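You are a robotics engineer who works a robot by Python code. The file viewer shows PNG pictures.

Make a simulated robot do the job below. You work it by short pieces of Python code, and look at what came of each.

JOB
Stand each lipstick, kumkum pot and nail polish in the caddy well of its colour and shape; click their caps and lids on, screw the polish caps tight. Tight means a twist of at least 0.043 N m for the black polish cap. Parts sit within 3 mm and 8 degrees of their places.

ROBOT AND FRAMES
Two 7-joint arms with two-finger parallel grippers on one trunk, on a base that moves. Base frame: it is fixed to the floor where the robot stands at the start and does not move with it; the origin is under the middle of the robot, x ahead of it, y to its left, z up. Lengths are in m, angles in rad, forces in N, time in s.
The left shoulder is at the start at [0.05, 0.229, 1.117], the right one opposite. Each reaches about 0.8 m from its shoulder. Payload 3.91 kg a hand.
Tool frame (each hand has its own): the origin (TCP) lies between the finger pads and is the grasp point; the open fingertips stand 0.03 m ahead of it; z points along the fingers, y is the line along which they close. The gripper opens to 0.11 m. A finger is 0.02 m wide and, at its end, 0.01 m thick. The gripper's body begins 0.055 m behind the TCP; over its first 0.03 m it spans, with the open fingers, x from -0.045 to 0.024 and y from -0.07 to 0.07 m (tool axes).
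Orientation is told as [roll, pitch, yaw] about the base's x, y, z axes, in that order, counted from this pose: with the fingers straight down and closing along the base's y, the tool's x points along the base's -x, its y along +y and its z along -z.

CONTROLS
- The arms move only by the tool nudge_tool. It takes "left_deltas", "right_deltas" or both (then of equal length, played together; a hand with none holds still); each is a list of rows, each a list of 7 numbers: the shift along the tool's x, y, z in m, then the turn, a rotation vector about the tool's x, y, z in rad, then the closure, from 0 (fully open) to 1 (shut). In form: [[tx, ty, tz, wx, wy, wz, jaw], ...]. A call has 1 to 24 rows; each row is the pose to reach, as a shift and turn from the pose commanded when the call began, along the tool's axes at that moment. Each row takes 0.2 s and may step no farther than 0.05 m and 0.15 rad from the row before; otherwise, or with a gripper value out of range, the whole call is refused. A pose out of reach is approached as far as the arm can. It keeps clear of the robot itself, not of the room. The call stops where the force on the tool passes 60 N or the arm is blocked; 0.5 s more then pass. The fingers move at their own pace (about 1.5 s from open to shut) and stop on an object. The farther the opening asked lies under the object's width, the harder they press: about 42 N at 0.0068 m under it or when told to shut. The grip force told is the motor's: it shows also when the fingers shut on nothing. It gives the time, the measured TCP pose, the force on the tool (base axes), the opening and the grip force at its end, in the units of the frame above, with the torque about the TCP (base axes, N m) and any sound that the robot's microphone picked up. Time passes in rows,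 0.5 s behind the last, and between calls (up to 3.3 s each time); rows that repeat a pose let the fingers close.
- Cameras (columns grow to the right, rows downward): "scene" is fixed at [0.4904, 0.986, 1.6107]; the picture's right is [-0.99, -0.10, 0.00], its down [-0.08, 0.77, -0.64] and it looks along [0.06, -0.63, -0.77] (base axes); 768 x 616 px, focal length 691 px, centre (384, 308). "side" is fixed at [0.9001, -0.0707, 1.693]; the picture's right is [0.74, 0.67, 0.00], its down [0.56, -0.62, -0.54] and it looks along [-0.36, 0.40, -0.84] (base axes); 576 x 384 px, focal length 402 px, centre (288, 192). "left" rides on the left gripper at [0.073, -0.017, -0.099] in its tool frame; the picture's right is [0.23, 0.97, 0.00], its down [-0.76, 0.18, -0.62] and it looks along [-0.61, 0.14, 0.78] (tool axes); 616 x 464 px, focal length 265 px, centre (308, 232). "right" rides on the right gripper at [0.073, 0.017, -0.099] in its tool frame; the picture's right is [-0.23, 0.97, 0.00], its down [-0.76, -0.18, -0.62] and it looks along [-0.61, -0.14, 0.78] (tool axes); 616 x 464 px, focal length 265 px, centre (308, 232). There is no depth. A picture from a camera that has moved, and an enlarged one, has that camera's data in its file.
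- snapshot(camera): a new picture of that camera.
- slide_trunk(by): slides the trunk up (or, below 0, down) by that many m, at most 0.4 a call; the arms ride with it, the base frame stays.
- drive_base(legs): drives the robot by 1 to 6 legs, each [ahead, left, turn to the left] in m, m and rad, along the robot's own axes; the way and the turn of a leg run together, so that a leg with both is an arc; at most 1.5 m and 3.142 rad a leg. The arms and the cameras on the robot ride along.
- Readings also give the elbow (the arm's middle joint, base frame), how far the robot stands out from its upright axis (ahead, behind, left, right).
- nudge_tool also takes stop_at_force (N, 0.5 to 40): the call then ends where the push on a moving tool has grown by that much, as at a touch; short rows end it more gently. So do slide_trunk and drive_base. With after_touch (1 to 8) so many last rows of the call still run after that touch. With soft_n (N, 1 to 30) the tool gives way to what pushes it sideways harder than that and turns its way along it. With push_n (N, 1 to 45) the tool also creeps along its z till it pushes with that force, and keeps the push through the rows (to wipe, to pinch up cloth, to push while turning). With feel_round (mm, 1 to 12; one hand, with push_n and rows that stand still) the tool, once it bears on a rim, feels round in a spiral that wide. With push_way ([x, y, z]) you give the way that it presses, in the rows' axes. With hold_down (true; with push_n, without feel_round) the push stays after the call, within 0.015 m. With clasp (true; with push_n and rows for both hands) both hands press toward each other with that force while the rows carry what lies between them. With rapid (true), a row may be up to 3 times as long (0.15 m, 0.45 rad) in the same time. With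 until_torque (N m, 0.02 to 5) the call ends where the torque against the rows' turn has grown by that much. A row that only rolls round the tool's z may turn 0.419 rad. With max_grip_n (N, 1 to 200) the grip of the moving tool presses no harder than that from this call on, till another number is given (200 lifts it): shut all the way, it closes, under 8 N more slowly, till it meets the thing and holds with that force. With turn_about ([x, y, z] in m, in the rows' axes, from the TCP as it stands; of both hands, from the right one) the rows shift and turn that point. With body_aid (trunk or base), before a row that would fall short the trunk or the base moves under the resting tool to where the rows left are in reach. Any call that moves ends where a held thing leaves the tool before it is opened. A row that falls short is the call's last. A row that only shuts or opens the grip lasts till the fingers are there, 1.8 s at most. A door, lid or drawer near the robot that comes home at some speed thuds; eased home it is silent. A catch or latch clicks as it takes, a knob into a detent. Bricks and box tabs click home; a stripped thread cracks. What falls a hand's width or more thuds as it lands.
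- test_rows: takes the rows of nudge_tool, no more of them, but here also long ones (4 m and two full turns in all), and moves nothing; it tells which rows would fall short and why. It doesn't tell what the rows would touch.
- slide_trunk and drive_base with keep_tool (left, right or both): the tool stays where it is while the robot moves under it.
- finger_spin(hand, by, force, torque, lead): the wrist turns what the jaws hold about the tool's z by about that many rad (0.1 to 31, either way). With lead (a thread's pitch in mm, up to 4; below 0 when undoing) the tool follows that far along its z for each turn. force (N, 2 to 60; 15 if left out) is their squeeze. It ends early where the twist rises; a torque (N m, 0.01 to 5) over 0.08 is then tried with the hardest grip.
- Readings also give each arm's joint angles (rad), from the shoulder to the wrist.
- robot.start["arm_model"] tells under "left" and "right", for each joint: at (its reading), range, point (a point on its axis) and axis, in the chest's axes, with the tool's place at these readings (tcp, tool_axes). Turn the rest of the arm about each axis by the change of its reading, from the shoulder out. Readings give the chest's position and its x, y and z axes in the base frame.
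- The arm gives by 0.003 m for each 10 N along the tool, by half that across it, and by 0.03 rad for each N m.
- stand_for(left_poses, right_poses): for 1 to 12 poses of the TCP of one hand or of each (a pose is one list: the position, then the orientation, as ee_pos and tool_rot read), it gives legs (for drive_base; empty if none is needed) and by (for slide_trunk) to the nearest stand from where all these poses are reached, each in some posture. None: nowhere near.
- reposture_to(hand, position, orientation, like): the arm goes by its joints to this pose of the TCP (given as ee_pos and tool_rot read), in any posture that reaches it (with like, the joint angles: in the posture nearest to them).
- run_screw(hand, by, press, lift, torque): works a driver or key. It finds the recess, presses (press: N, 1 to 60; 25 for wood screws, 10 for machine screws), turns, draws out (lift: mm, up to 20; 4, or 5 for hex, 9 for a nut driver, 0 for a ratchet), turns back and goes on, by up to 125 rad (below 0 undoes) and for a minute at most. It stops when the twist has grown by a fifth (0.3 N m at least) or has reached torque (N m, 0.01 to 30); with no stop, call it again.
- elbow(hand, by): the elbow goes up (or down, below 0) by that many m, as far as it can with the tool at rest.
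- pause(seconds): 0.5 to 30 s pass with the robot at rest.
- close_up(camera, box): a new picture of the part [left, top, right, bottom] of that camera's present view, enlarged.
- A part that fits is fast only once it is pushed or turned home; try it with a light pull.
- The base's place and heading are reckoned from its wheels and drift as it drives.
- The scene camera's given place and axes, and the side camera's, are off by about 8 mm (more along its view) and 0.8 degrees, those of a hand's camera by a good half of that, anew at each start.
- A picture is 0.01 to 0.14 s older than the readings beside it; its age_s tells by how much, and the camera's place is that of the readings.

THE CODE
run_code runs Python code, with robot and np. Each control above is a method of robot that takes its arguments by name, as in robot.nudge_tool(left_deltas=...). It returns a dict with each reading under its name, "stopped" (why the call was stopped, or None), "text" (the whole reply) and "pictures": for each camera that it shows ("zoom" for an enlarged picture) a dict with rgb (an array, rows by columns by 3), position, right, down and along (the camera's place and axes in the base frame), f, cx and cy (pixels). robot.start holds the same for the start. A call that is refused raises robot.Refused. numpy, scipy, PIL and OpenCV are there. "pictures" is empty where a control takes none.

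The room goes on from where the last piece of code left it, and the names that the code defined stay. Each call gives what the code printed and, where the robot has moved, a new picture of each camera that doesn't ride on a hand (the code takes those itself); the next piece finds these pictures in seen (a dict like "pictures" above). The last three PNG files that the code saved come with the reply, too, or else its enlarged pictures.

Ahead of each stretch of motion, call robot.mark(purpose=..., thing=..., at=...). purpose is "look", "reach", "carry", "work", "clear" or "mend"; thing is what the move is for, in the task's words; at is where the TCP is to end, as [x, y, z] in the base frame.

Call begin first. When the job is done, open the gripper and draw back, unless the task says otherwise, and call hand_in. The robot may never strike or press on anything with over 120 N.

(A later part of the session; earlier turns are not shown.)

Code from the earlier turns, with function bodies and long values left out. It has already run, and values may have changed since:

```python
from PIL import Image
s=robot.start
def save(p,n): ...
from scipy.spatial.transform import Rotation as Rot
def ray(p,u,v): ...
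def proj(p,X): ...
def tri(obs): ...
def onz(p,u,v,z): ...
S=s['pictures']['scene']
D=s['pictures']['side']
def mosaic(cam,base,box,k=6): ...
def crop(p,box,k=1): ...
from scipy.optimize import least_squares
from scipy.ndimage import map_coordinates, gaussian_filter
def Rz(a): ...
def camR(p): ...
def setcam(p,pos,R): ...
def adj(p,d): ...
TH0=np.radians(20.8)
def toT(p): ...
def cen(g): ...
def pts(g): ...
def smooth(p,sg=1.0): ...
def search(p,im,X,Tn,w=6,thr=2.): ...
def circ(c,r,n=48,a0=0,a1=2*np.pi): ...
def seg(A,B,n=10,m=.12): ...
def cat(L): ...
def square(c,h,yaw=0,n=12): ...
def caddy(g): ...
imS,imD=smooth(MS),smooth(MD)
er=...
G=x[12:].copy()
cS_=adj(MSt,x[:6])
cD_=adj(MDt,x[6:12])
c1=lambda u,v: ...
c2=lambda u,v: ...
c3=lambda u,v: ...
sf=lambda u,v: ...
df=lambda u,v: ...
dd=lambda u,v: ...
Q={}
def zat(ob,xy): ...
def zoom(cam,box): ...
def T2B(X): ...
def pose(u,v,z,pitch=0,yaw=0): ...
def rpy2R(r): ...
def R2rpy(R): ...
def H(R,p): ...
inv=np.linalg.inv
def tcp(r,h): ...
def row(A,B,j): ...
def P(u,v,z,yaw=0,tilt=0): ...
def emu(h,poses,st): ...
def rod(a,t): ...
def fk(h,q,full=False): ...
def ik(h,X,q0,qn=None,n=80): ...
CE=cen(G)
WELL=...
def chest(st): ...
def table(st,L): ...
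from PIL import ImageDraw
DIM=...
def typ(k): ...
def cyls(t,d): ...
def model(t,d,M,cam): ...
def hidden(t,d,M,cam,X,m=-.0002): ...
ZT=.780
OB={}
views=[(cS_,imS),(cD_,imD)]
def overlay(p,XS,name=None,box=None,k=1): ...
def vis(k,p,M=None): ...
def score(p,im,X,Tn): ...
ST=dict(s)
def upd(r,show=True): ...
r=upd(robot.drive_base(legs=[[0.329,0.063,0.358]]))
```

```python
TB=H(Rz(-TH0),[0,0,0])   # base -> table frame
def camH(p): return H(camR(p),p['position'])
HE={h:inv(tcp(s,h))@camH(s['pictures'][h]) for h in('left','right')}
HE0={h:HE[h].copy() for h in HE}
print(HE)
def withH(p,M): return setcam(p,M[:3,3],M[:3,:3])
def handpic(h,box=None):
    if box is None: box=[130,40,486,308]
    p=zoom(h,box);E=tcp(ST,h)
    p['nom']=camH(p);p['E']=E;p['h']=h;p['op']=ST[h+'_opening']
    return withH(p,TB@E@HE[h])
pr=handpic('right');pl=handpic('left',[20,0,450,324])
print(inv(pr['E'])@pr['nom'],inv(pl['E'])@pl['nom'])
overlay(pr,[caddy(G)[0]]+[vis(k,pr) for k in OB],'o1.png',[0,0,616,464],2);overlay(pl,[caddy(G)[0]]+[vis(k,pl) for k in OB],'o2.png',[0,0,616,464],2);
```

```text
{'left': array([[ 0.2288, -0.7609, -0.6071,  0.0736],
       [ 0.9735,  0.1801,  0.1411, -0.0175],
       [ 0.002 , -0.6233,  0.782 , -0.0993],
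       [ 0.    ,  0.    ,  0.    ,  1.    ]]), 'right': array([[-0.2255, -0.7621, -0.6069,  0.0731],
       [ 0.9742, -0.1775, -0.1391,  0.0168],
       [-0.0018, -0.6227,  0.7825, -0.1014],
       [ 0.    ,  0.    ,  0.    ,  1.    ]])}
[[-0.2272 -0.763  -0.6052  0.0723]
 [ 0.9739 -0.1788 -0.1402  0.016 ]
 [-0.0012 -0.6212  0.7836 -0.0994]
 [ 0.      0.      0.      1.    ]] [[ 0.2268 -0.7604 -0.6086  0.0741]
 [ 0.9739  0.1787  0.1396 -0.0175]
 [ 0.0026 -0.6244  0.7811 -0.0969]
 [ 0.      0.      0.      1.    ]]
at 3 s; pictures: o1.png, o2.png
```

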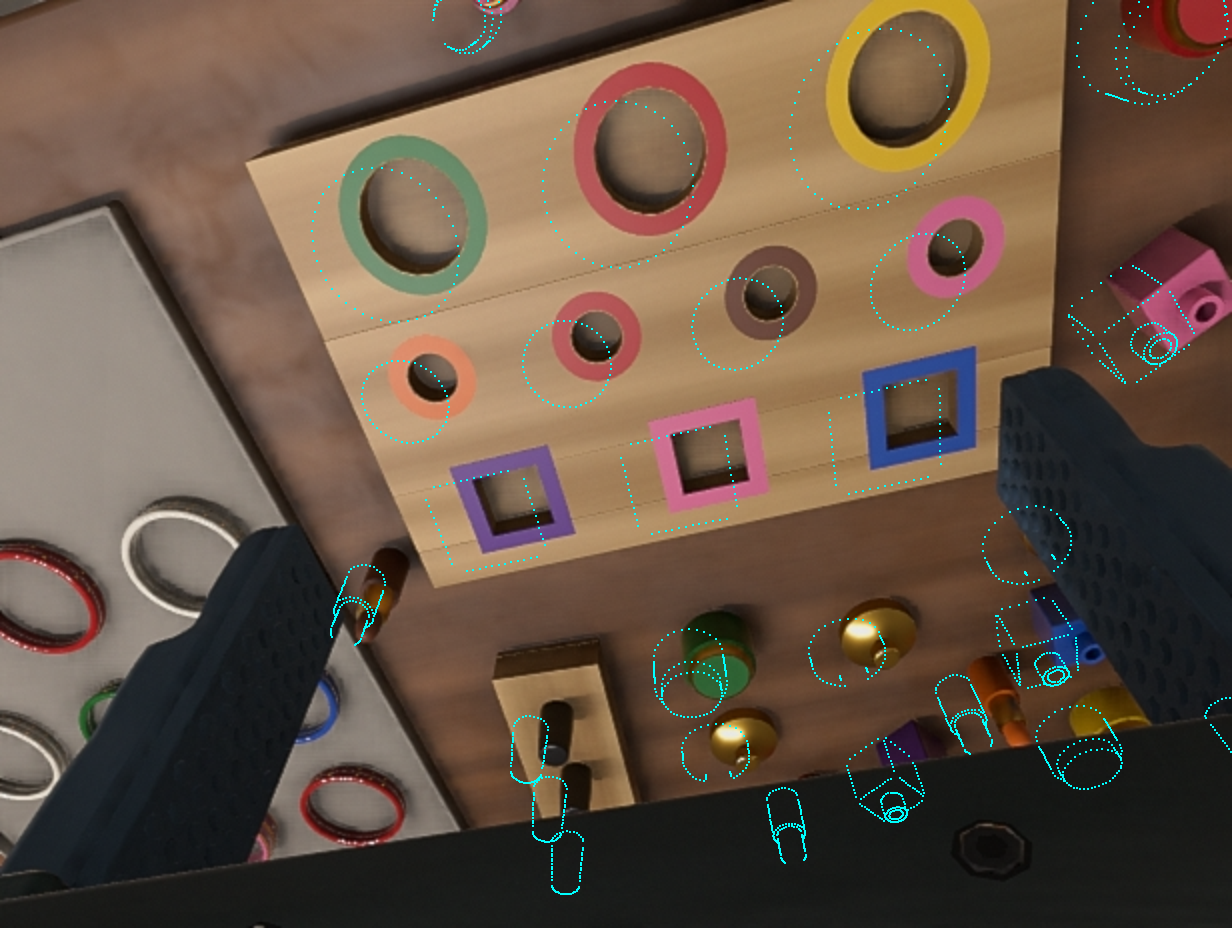

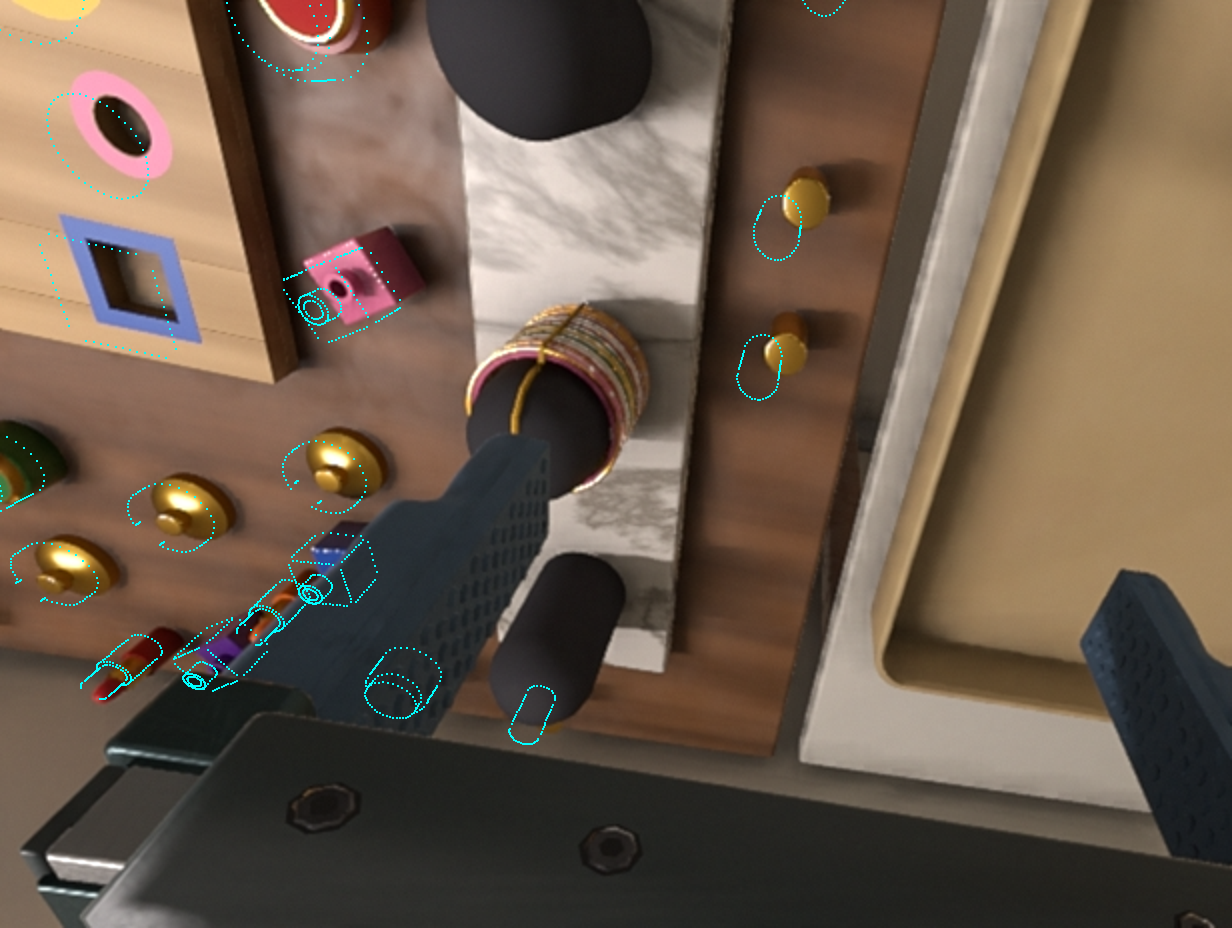

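```python
def gripboxes(op,m=0.):
    o=op/2;B=[]
    for sg in(-1,1):
        for (xh,t,z0,z1) in((.0105,.011,.005,.030),(.012,.018,-.055,.008)):
            y=sorted([sg*o,sg*(o+t)]);B.append([[-xh-m,y[0]-m,z0-m],[xh+m,y[1]+m,z1+m]])
    B.append([[-.024-m,-.07-m,-.09],[.024+m,.07+m,-.055+m]])
    return np.array(B)
def rayhit(c,Y,B):
    d=Y-c;hid=np.zeros(len(Y),bool)
    for lo,hi in B:
        t0=(lo-c)/(d+1e-12);t1=(hi-c)/(d+1e-12);a=np.minimum(t0,t1).max(1);b=np.maximum(t0,t1).min(1)
        hid|=(a<b)&(b>0)&(a<1)
    return hid
def tf(M,X): return np.asarray(X)@M[:3,:3].T+M[:3,3]
HELD={'left':None,'right':None};COVER=set()
def scene_edges(p,skip=()):
    cam=p['position'];L=[caddy(G)];W=[np.ones(len(L[0][0]))]
    held=[v[0] for v in HELD.values() if v]
    for k in OB:
        if k in skip or k in held or k in COVER:continue
        t=typ(k);L.append(model(t,DIM[t],OB[k],cam));W.append(np.full(len(L[-1][0]),.35))
    X,Tn=cat(L);W=np.concatenate(W)
    a=proj(p,X);Hh,Ww=p['rgb'].shape[:2]
    ok=(a[:,0]>0)&(a[:,0]<Ww)&(a[:,1]>0)&(a[:,1]<Hh)&((X-cam)@p['along']>.02)
    X,Tn,W=X[ok],Tn[ok],W[ok];hid=np.zeros(len(X),bool)
    E=camH(p)@inv(HE[p['h']])
    for k in OB:
        t=typ(k);M=OB[k]
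        if k in held:
            if not HELD[p['h']] or HELD[p['h']][0]!=k:continue
            M=E@HELD[p['h']][1]
        hid|=hidden(t,DIM[t],M,cam,X,.001 if k in held else -.0002)
    hid|=rayhit(HE[p['h']][:3,3],tf(inv(E),X),gripboxes(p['op'],.001))
    return X[~hid],Tn[~hid],W[~hid]
def locate(ps,ws=(14,8,4,2.5),skip=(),sg=(.01,.02),show=True):
    ims=[smooth(p) for p in ps];x=np.zeros(6);sg=np.repeat(sg,3)
    for w in ws:
        EE=[]
        for p,im in zip(ps,ims):
            q=adj(p,x);X,Tn,W=scene_edges(q,skip);e=search(q,im,X,Tn,w,3);EE.append((X,e,W[e[2]]))
        f=lambda x:np.concatenate([er(adj(p,x),X,e)*W for p,(X,e,W) in zip(ps,EE)]+[x/sg*.3])
        o=least_squares(f,x,x_scale=.001,loss='cauchy',f_scale=max(.25,w/12));x=o.x
    C=inv(o.jac.T@o.jac)*.3**2
    if show:print('locate n',len(o.fun),'med',np.median(abs(o.fun)).round(2),'d',(x*1000).round(1),'sd',(np.sqrt(np.diag(C))*1000).round(2))
    return [adj(p,x) for p in ps]
def pnp(p,X,U):
    o=least_squares(lambda x:np.r_[(proj(adj(p,x),X)-U).ravel(),x/.02],np.zeros(6));return adj(p,o.x)
pr1=pnp(pr,np.array(CE['P']+CE['S']),np.array([(909,78),(650,148),(413,215),(920,408),(709,455),(513,499)])/2)
top=lambda k,z:OB[k][:3,3]+[0,0,z]
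pl1=pnp(pl,np.array([CE['L'][0],CE['S'][0],top('bpink',.046),top('g2',.04),top('g3',.04),top('lid1',.029)]),np.array([(122,125),(132,279),(339,289),(806,203),(785,354),(48,581)])/2)
full=lambda h,p:withH(handpic(h,[0,0,616,464]),camH(p))
VR=locate([pr1,full('right',pr1)]);VL=locate([pl1,full('left',pl1)])
for h,V in(('right',VR),('left',VL)):
    E=camH(V[0])@inv(HE[h]);E0=TB@V[0]['E'];print(h,E[:3,3],R2rpy(E[:3,:3]),E0[:3,3],R2rpy(E0[:3,:3]))
FT={}
for h,bs in dict(right=[[140,180,250,290],[405,135,535,265]],left=[[100,140,230,270],[385,185,495,295]]).items():
    FT[h]=[handpic(h,b) for b in bs]
    Image.fromarray(np.hstack([np.clip((np.asarray(p['rgb'])/255.)**.55*255,0,255) for p in FT[h]]).astype(np.uint8)).save(h+'.png')
```

```text
locate n 2144 med 0.11 d [-0.2  2.6  0.8 -4.8  3.6 -4. ] sd [0.23 0.26 0.12 0.59 0.59 0.18]
locate n 1103 med 0.12 d [ 3.   0.6 -0.1 -1.1  6.4 -4.2] sd [0.39 0.42 0.34 1.04 0.87 0.33]
right [0.689  0.0018 1.0966] [-0.0063 -0.0021 -0.0154] [0.6805 0.0146 1.0958] [-0.001 -0.001 -0.003]
left [0.7308 0.4351 1.1092] [ 0.0035 -0.002  -0.0153] [0.7169 0.4463 1.1062] [ 0.001  0.001 -0.001]
at 3 s; pictures: right.png, left.png
```

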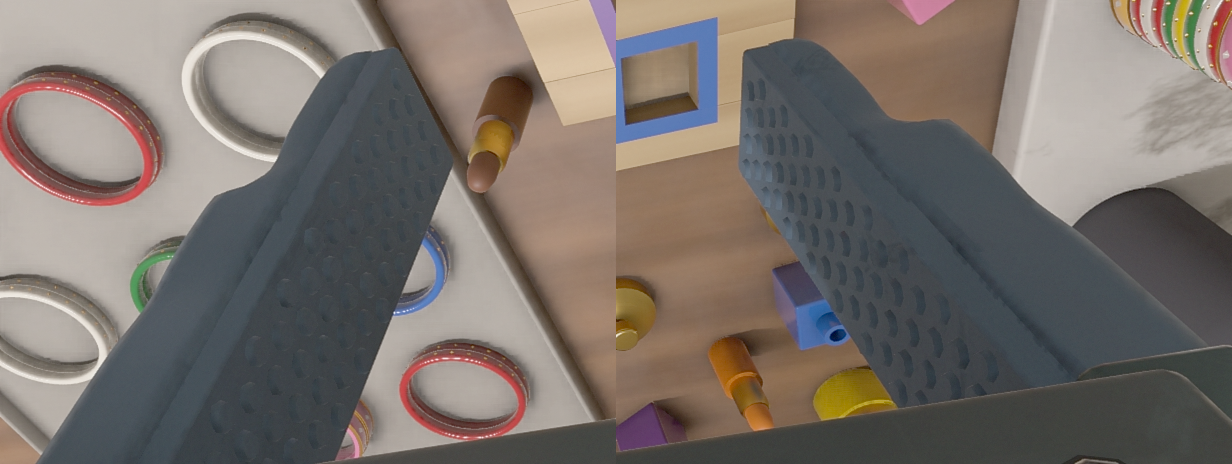

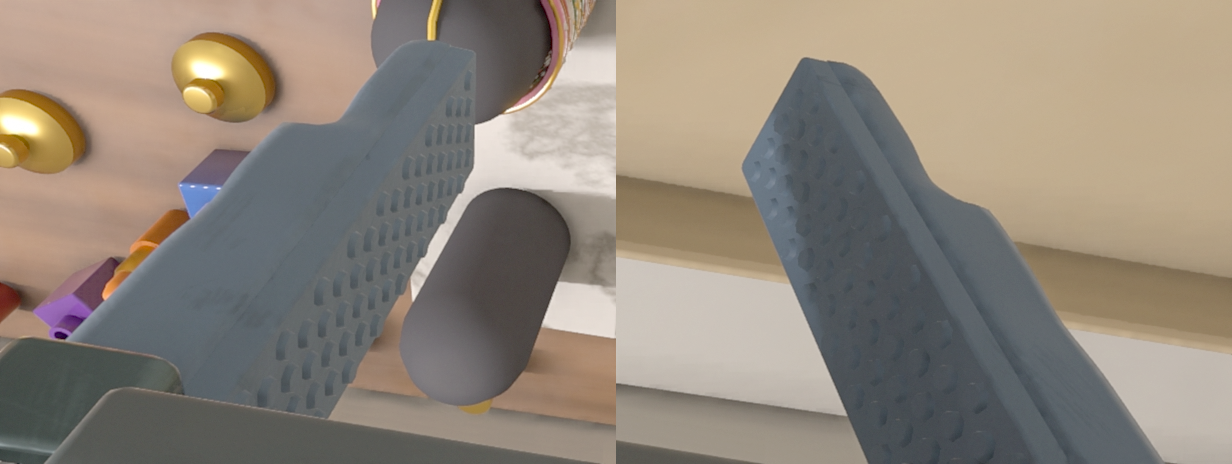

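```python
CORN=dict(right=[[(397,49),(454,160)],[(127,50),(123,171)]],left=[[(476,52),(474,168)],[(187,57),(126,166)]])
CAL=[dict(h='right',C=camH(VR[0]),E=VR[0]['E'],st=0),dict(h='left',C=camH(VL[0]),E=VL[0]['E'],st=0)]
def dH(d): return H(Rot.from_rotvec(d[3:6]).as_matrix(),d[:3])
def lg(M): return np.r_[M[:3,3],Rot.from_matrix(M[:3,:3]).as_rotvec()]
for h,sg in(('left',-1),('right',1)):HE0[h][:3,3]=[.073,sg*.017,-.099]
EXTRA=[]
def calibrate(show=True):
    global TB
    ns=max(c['st'] for c in CAL)+1
    def un(x):
        he={h:H(Rot.from_rotvec(x[i*6+3:i*6+6]).as_matrix()@HE0[h][:3,:3],HE0[h][:3,3]+x[i*6:i*6+3]) for i,h in enumerate(('left','right'))}
        tb=[dH(np.r_[x[18+3*j:20+3*j],x[12],x[13],x[14],x[20+3*j]])@H(Rz(-TH0),[0,0,0]) for j in range(ns)]
        return he,tb
    def f(x):
        he,tb=un(x);r=[x[:12]/np.tile(np.repeat([.005,.008],3),2),[x[13]/.002,x[14]/.002,x[15]/.001,(x[16]-.0002)/.0004,x[17]/.005]]
        for c in CAL:
            C=c['C'].copy();C[:3,3]+=(C[:3,3]-[.75,0,.9])*x[17]
            r.append(lg(inv(tb[c['st']]@c['E'])@C@inv(he[c['h']]))/np.repeat([.0009,.0014],3))
        for h in CORN:
            for p,U,sg in zip(FT[h],CORN[h],(-1,1)):
                X=[[a*(.01+x[15]),sg*(.055+x[16]),.03] for a in(1,-1)]
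                r.append((proj(withH(p,he[h]),X)-U).ravel()/1.2)
        for e in EXTRA:r.append(e(he))
        return np.concatenate(r)
    o=least_squares(f,np.zeros(18+3*ns),x_scale=.001,loss='soft_l1',f_scale=2);he,tb=un(o.x);HE.update(he);TB=tb[-1]
    if show:print('cal',(o.x*1000).round(1),'rms',np.sqrt(np.mean(o.fun**2)).round(2))
calibrate()
def fixpic(cam,X,k=6):
    base,c,o=(S,cS_,(60,170)) if cam=='scene' else (D,cD_,(250,100))
    Hh,Ww=base['rgb'].shape[:2];u,v=proj(c,X)/6+o
    x0=np.clip(u-Ww/k/2,0,Ww-Ww/k);y0=np.clip(v-Hh/k/2,0,Hh-Hh/k)
    return withH(zoom(cam,[x0,y0,x0+Ww/k,y0+Hh/k]),camH(c))
def padpts(E,op):
    L=[]
    for sg in(-1,1):
        y=sg*op/2;L+=[seg([.01,y,.03],[-.01,y,.03],10,0),seg([.01,y,.03],[.01,y,0],10,0),seg([-.01,y,.03],[-.01,y,0],10,0)]
    return tf(E,cat(L)[0])
ims=[]
for h,V in(('right',VR),('left',VL)):
    E=camH(V[0])@inv(HE[h]);print(h,E[:3,3],R2rpy(E[:3,:3]))
    for cam in('scene','side'):
        p=fixpic(cam,tf(E,[0,0,.02]),5);p['rgb']=(np.asarray(p['rgb'])/255.)**.6*255
        ims.append(overlay(p,[padpts(E,.11)],None,[0,0,*p['rgb'].shape[1::-1]],616/p['rgb'].shape[0]))
def sheet(ims,name,nc=2):
    rows=[ims[i:i+nc] for i in range(0,len(ims),nc)]
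    out=Image.new('RGB',(max(sum(i.width for i in r) for r in rows),sum(max(i.height for i in r) for r in rows)));y=0
    for r in rows:
        x=0
        for i in r:out.paste(i,(x,y));x+=i.width
        y+=max(i.height for i in r)
    out.save(name)
sheet(ims[:2],'o1.png');sheet(ims[2:],'o2.png')
print(onz(cD_,0,1357,.79),onz(cD_,700,1650,.79))
```

```text
cal [ -0.1  -3.   -0.3  -0.8  -2.7  -3.2  -1.8  -4.6  -1.3   6.7  -0.8  -4.5   1.9   1.4  -0.3  -0.5   0.2   0.6   6.2   5.  -17. ] rms 0.47
right [0.687  0.0065 1.0976] [ 0.0004 -0.0013 -0.02  ]
left [0.7299 0.4373 1.109 ] [ 0.0027  0.0007 -0.0185]
[ 0.6554 -0.2014  0.79  ] [ 0.9199 -0.2051  0.79  ]
at 3 s; pictures: o1.png, o2.png
```

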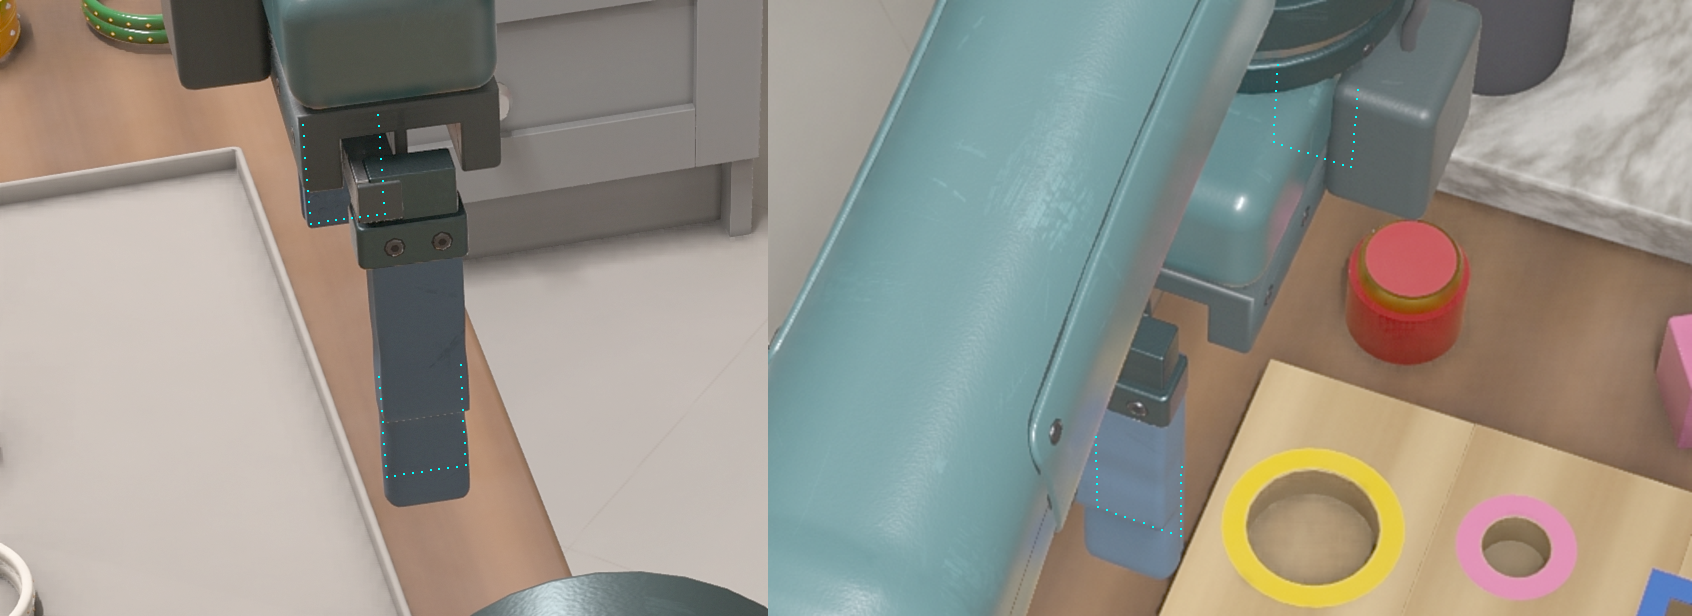

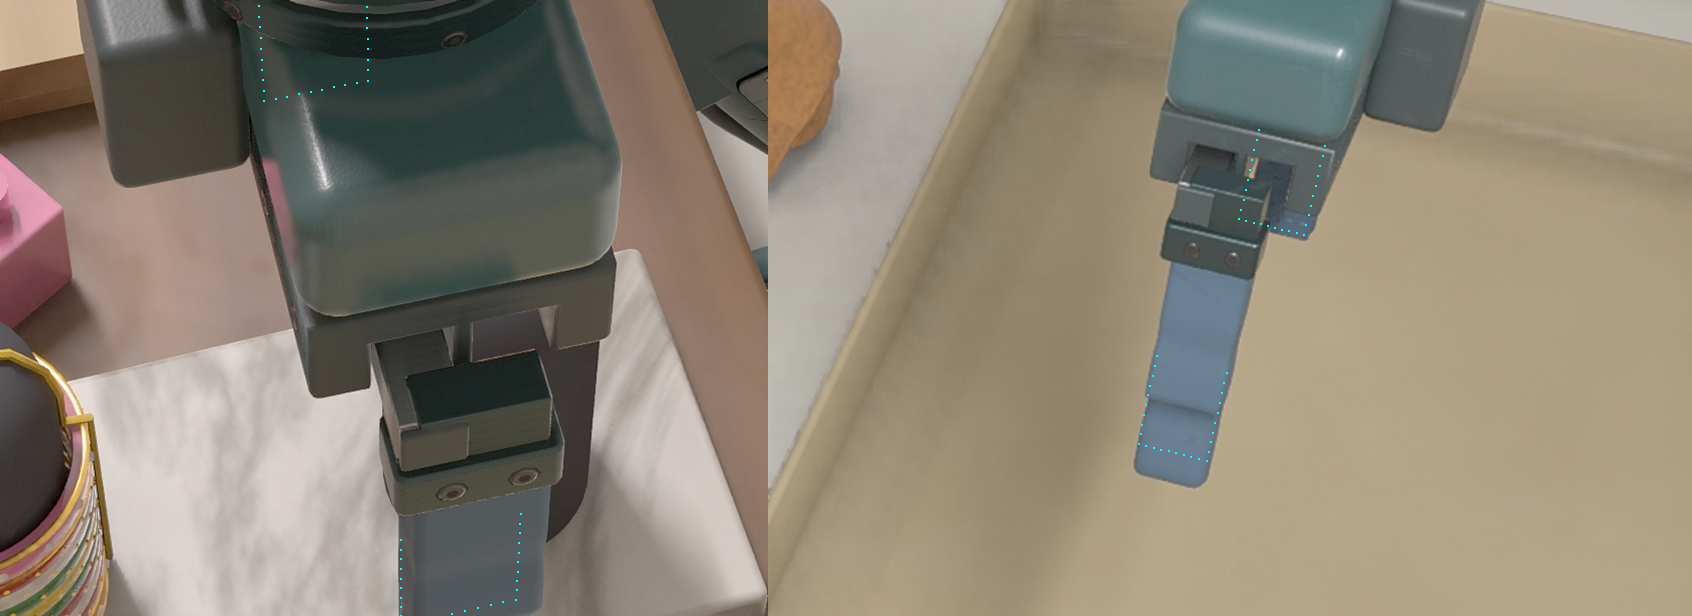

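```python
EST={'right':camH(VR[0])@inv(HE['right']),'left':camH(VL[0])@inv(HE['left'])}
JAW={'left':0.,'right':0.}
jw=lambda op:float(np.clip(1-op/.11,0,1))
def sbox(X,lo,hi):
    lo,hi=np.array(lo),np.array(hi);d=abs(X-(lo+hi)/2)-(hi-lo)/2
    return np.linalg.norm(np.maximum(d,0),axis=1)+np.minimum(d.max(1),0)
def scyl(X,c,r,z1):
    d=np.stack([np.hypot(X[:,0]-c[0],X[:,1]-c[1])-r,X[:,2]-z1],1)
    return np.linalg.norm(np.maximum(d,0),axis=1)+np.minimum(d.max(1),0)
def sdfs(X,skip):
    o=dict(table=sbox(X,[.58,-.75,.7],[1.11,.47,.78]),caddy=sbox(X,[.6485,-.135,.7],[.849,.166,.806]),rack=sbox(X,[.914,-.134,.7],[1.079,-.066,.805]),marble=sbox(X,[.613,.266,.7],[1.006,.381,.804]),
      wall=1.107-.017*X[:,1]-X[:,0],tray=sbox(X,[.55,.505,.7],[1.,.95,.85]),btray=sbox(X,[.6,-.55,.7],[1.1,-.202,.795]))
    for i in(1,2,3):
        c=Q['post%d'%i];o['post%d'%i]=np.linalg.norm(np.c_[X[:,:2]-c[:2],np.maximum(X[:,2]-.891,0)],axis=1)-(.037 if i==2 else .028)
    for k,M in OB.items():
        if k in skip:continue
        t=typ(k);d=DIM[t];v=np.min([scyl(X,M[:3,3],r0,M[2,3]+z1+(.002 if t in('l','lid') else 0)) for r0,r1,z0,z1 in cyls(t,d)],0)
        if t=='b':v=np.minimum(v,sbox(tf(inv(M),X),[-d[0],-d[0],0],[d[0],d[0],d[1]]))
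        o[k]=v
    return o
def boxpts(lo,hi,st):
    g=np.meshgrid(*[np.linspace(a,b,max(2,int((b-a)/st)+2)) for a,b in zip(lo,hi)],indexing='ij');X=np.stack(g,-1)
    m=np.ones(X.shape[:3],bool);m[1:-1,1:-1,1:-1]=False;return X[m]
def grippts(h,op):
    y=-.017 if h=='left' else .017
    B=list(gripboxes(op))+[[[-.045,-.02,-.11],[-.024,.02,-.06]],[[.062,y-.025,-.135],[.11,y+.025,-.085]]]
    return np.concatenate([boxpts(lo,hi,.006 if i<4 else .012) for i,(lo,hi) in enumerate(B)]+[circ([0,0,z],.043,16)[0] for z in(-.105,-.15,-.2)])
def prof(t,a):
    t=np.clip(t,0,1);g=np.linspace(0,1,201);v=np.minimum(1,np.minimum(g,1-g)/a);v=np.sin(v*np.pi/2);c=np.r_[0,np.cumsum((v[1:]+v[:-1])/2)]
    return np.interp(t,g,c/c[-1])
def plan(A,WP,ov=.4,v=.15,w=.5,tmin=.7,dur=None):
    Ps=[A]+list(WP);segs=[];t=0;pT=None
    for i,(a,b) in enumerate(zip(Ps[:-1],Ps[1:])):
        dp=b[:3,3]-a[:3,3];dr=Rot.from_matrix(b[:3,:3]@a[:3,:3].T).as_rotvec();L=np.linalg.norm(dp)
        T=max(tmin,.55+L/(v*1.35),.55+np.linalg.norm(dr)/(w*1.35))
        if dur and dur[i]:T=dur[i]
        if pT:t-=(ov[i-1] if hasattr(ov,'__len__') else ov)*min(T,pT)
        segs.append((t,T,dp,dr));t+=T;pT=T
    n=int(np.ceil(t/.2-1e-6));out=[]
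    for tt in np.linspace(0,t,n+1)[1:]:
        M=A.copy()
        for t0,T,dp,dr in segs:
            f=prof((tt-t0)/T,min(.5,.7/T));M[:3,3]+=dp*f;M[:3,:3]=Rot.from_rotvec(dr*f).as_matrix()@M[:3,:3]
        out.append(M)
    return out
def mix(a,b,f): return a@dH(lg(inv(a)@b)*f)
def check(h,path,op0,op1=None,skip=(),A=None,held=None):
    op1=op0 if op1 is None else op1;A=EST[h] if A is None else A;best={};bh={};held=held or HELD[h]
    sk=list(skip)+([held[0]] if held else [])
    if held:
        t=typ(held[0]);r=cyls(t,DIM[t])[0][0]
        hp=square([0,0,0],.015,n=5)[0]*1.1 if t=='b' else circ([0,0,0],r,16)[0]
        if t=='k':hp=np.r_[hp,[[0,0,-.024],[0,0,-.012]]]
        hp=tf(held[1],hp)
    for i,(a,b) in enumerate(zip([A]+path[:-1],path)):
        op=op0+np.clip(op1-op0,-.06*max(0,.2*i-.3),.06*max(0,.2*i-.3));gp=grippts(h,op)
        for f in(.33,.67,1):
            M=mix(a,b,f)
            for k,v in sdfs(tf(M,gp),sk).items():
                if v.min()<best.get(k,(9,))[0]:best[k]=(v.min(),i)
            if held:
                for k,v in sdfs(tf(M,hp),sk).items():
                    if v.min()<bh.get(k,(9,))[0]:bh[k]=(v.min(),i)
    fm=lambda b:' '.join('%s %.0f@%d'%(k,v[0]*1000,v[1]) for k,v in sorted(b.items(),key=lambda kv:kv[1][0])[:6] if v[0]<.03)
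    print('rows',len(path),'clear:',fm(best),'| held:',fm(bh))
    return min(v[0] for v in best.values())
def rows(h,path,j=None,A=None):
    j=JAW[h] if j is None else j;A=EST[h] if A is None else A
    return [row(A,M,j[i] if hasattr(j,'__len__') else j) for i,M in enumerate(path)]
def test(h,path):
    t=robot.test_rows(**{h+'_deltas':rows(h,path[-24:])})['text'];print(t);return t.startswith('every')
def brief(h,r):
    print('t',r.get('clock'),'stop',r['stopped'],'F',r[h+'_ft_force'],'Tq',r[h+'_torque'],'op',r[h+'_opening'],'gf',r[h+'_grasp_force'],'q',r[h+'_joint angles'],'chest z',r['chest position'][2],{k:v for k,v in r.items() if k not in s})
def go(h,path,j=None,**kw):
    R=rows(h,path,j);r=upd(robot.nudge_tool(**{h+'_deltas':R},**kw),False);JAW[h]=R[-1][6]
    EST[h]=path[-1].copy() if not r['stopped'] and 'push_n' not in kw else TB@tcp(r,h)
    brief(h,r);return r
def mark(p,thing,M): robot.mark(purpose=p,thing=thing,at=[float(v) for v in (inv(TB)@M)[:3,3]])
STAND=0;LV={}
def fmt(M): return '%s mm rpy %s'%((M[:3,3]*1000).round(1),np.degrees(R2rpy(M[:3,:3])).round(2))
def look(h,skip=(),ws=(12,7,4,2.5),cal=True,name='hand.png'):
    C=EST[h]@HE[h]
    ps=[withH(handpic(h,b),C) for b in([0,0,616,464],[154,60,462,292])]
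    V=locate(ps,ws,skip,sg=(.003,.006));LV[h]=V
    if cal:CAL.append(dict(h=h,C=camH(V[0]),E=V[0]['E'],st=STAND,cmd=EST[h].copy()))
    E=camH(V[0])@inv(HE[h]);rd=TB@V[0]['E']
    dl=lambda a,b:(np.r_[a[:3,3]-b[:3,3],Rot.from_matrix(a[:3,:3]@b[:3,:3].T).as_rotvec()]*1000).round(1)
    print('seen',fmt(E),'| -expected',dl(E,EST[h]),'| -reading',dl(E,rd));EST[h]=E
    if name:sheet([overlay(p,[scene_edges(p)[0]],None,[0,0,616,400 if i==0 else 464],1.4) for i,p in enumerate(V)],name)
    return V
def at(k,z,yaw=0,tilt=0,d=.024):
    # tool pose whose point d ahead of the TCP is on the part's axis, z over its foot
    M=P(*(OB[k][:3,3]+[0,0,z]),yaw,tilt);M[:3,3]-=M[:3,2]*d;return M
def up(M,dz):
    M=M.copy();M[2,3]+=dz;return M
h='right';Gp=at('lpink',.0235,25)
path=plan(EST[h],[up(Gp,.06)],dur=[2.0]);check(h,path,.11,.036);test(h,path+[Gp,up(Gp,.05),P(*WELL['lpink'][:2],.88,25),P(*WELL['lpink'][:2],.84,25)])
```

```text
rows 10 clear: lpink 15@9 | held: 
every row is in reach
at 3 s; pictures: scene, side
```

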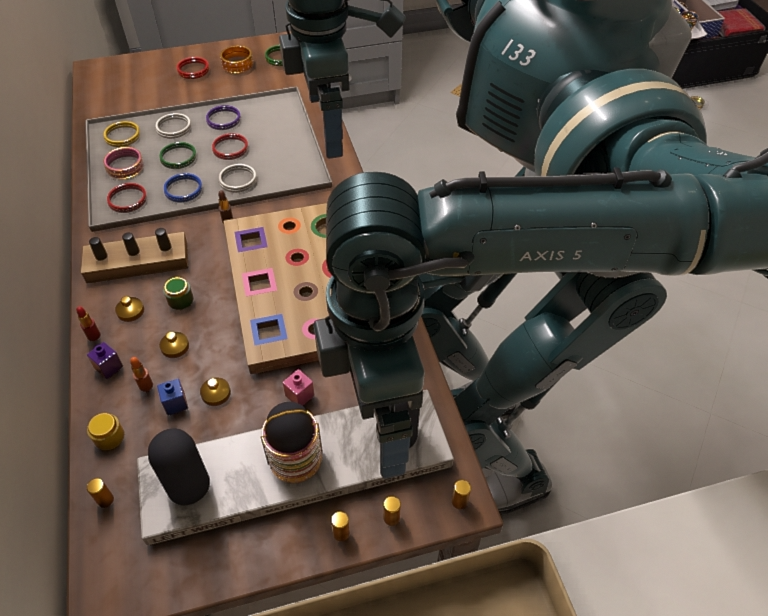

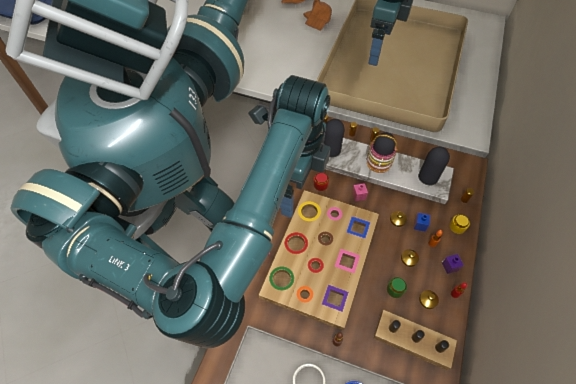

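```python
mark('reach','pink lipstick',Gp)
go(h,path,jw(.036),max_grip_n=15)
V=look(h)
```

```text
t 5.0 stop None F [0.1, 0.4, -0.7] Tq [0.02, 0.01, 0.02] op 0.0738 gf 0.0 q [1.559, 0.321, -1.709, 2.176, -1.658, 1.459, -1.742] chest z 1.1164 {"right joints allow a turn about the tool's z of": [4.887, -1.222]}
locate n 359 med 0.1 d [ 0.6 -1.3 -0.2  2.9  3.7  3.9] sd [0.23 0.21 0.22 1.   1.33 0.47]
seen [618.  -25.  887.8] mm rpy [ 0.24  0.12 25.23] | -expected [ 0.1 -0.7 -0.4  2.9  3.7  3.9] | -reading [-0.6 -0.5  1.7 -0.3  0.9 -1.7]
at 6 s; pictures: scene, side, hand.png
```

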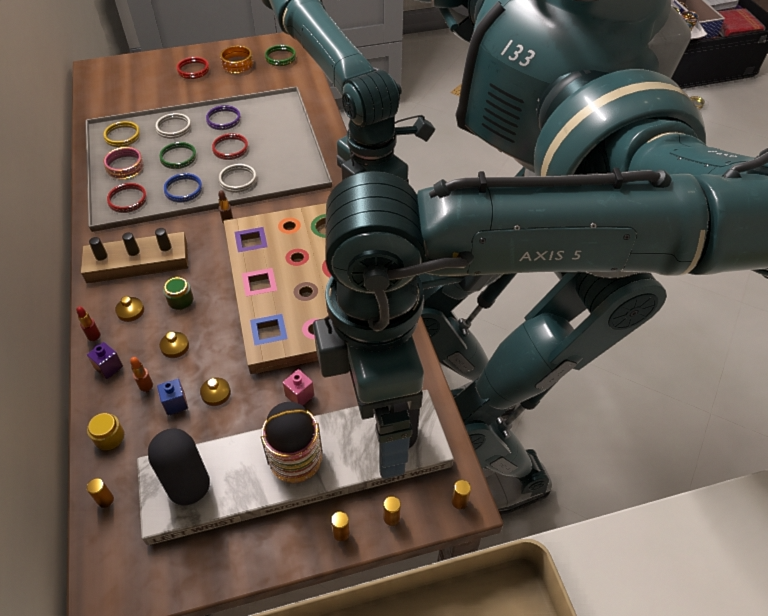

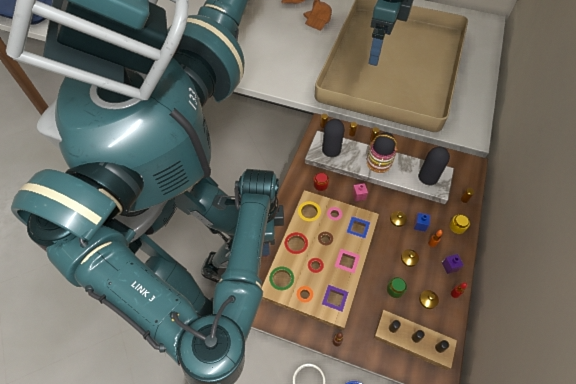

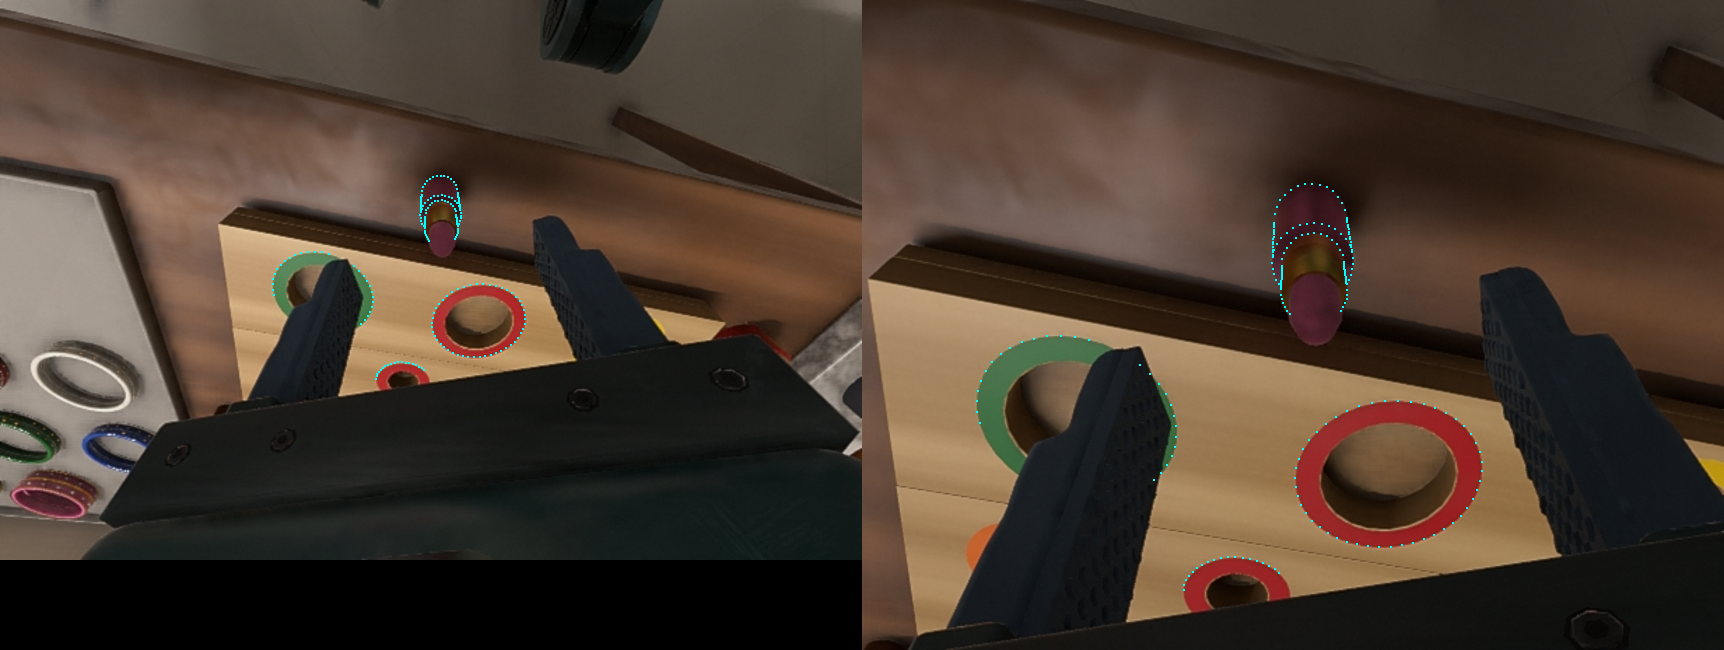

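```python
print(ST['text'])
p=withH(handpic(h,[154,60,462,292]),HE[h]);p['rgb']=(np.asarray(p['rgb'])/255.)**.6*255
overlay(p,[padpts(np.eye(4),.036),padpts(np.eye(4),.0738)],'o1.png',[0,0,616,464],2);
```

```text
clock: 5.0
left_ee_pos: [0.5118, 0.6718, 1.1065]
left_tool_rot: [0.001, 0.001, 0.362]
left_ft_force: [0.0, -0.2, -0.6]
left_torque: [0.0, 0.03, 0.0]
left_opening: 0.1099
left_grasp_force: 0.0
left_joint angles: [-0.108, 2.143, 0.197, 1.672, 2.143, -1.573, 0.194]
left_elbow: [0.2224, 0.6059, 1.284]
right_ee_pos: [0.5795, 0.201, 0.884]
right_tool_rot: [0.003, 0.002, 0.822]
right_ft_force: [0.1, 0.4, -0.7]
right_torque: [0.02, 0.01, 0.02]
right_opening: 0.0738
right_grasp_force: 0.0
right_joint angles: [1.559, 0.321, -1.709, 2.176, -1.658, 1.459, -1.742]
right_elbow: [0.7457, -0.0477, 1.1133]
right joints allow a turn about the tool's z of: [4.887, -1.222]
trunk travel left (down, up): [-0.337, 0.166]
robot x, y, heading: [0.3118, 0.1178, 0.359]
stands out: [0.431, 0.295, 0.554, 0.368]
chest position: [0.3076, 0.1173, 1.1164]
chest axes: [[0.9357, 0.3527, 0.0], [-0.3527, 0.9357, 0.0], [0.0, 0.0, 1.0]]
at 7 s; pictures: o1.png
```

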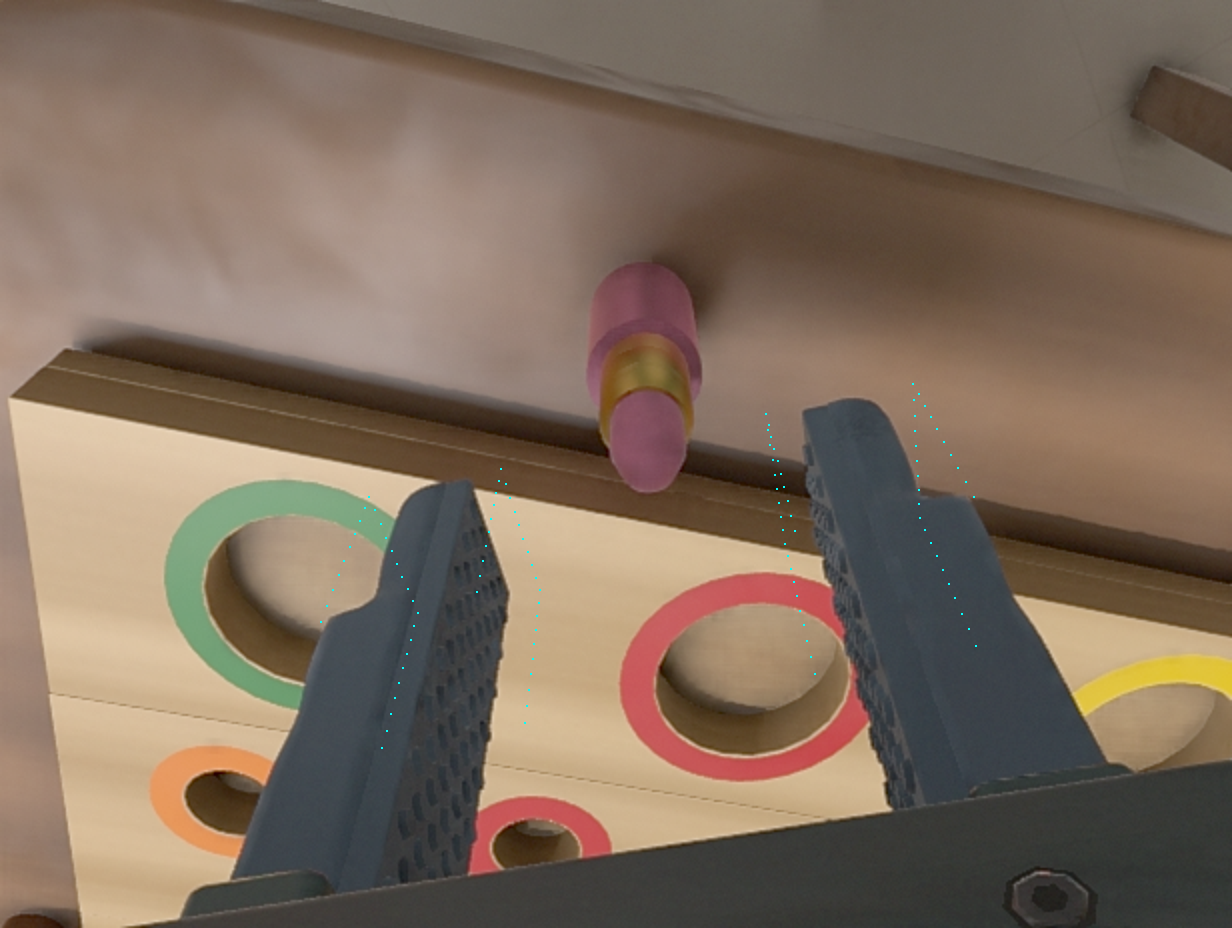

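```python
calibrate();EST[h]=camH(LV[h][0])@inv(HE[h])
path=plan(EST[h],[Gp],dur=[1.0]);check(h,path,.045,.034)
go(h,path,jw(.034),max_grip_n=200)
V=look(h)
print('part in tool',fmt(inv(EST[h])@OB['lpink']))
def grip(h,k,n=20):
    r=go(h,[EST[h]],1.,max_grip_n=n)
    M=inv(EST[h])@OB[k];M[1,3]=0;HELD[h]=(k,M);return r
if np.abs((inv(EST[h])@OB['lpink'])[:2,3]).max()<.0015:
    grip(h,'lpink')
    p=withH(handpic(h,[231,110,385,226]),HE[h]);p['rgb']=(np.asarray(p['rgb'])/255.)**.6*255
    overlay(p,[vis('lpink',p,HELD[h][1])],'o1.png',[0,0,616,464],2);
```

```text
cal [ -0.1  -3.2  -0.3  -1.7  -3.1  -3.9  -1.7  -4.7  -1.3   5.9  -1.   -4.6   3.1   0.4   0.2  -0.5   0.2   1.    5.2   4.5 -17.8] rms 0.51
rows 5 clear: lpink 7@3 caddy 9@3 table 18@4 | held: 
t 8.5 stop None F [0.8, -0.2, 0.2] Tq [-0.01, 0.0, -0.01] op 0.0339 gf 0.1 q [1.456, 0.304, -1.827, 2.133, -1.826, 1.389, -1.724] chest z 1.1164 {"right joints allow a turn about the tool's z of": [4.887, -1.222]}
locate n 250 med 0.09 d [-1.3  0.7 -0.6 -3.5 -7.3 -6.7] sd [0.18 0.19 0.27 0.98 1.74 0.94]
seen [617.4 -24.4 828.1] mm rpy [-0.35 -0.29 24.62] | -expected [-0.5 -0.2 -0.1 -3.5 -7.3 -6.7] | -reading [-1.  -0.9 -0.9 -2.8 -2.6 -0.5]
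part in tool [-0.3  0.2 47.4] mm rpy [-0.2   0.42 24.62]
t 9.9 stop None F [-0.4, 0.0, -0.6] Tq [0.0, -0.02, -0.02] op 0.019 gf 20.3 q [1.456, 0.304, -1.827, 2.135, -1.827, 1.389, -1.724] chest z 1.1164 {'left_mean force': [0.1, -0.18, 0.14], 'right_mean force': [-0.01, 0.04, -0.15], "right joints allow a turn about the tool's z of": [4.887, -1.222]}
at 10 s; pictures: scene, side, hand.png, o1.png
```

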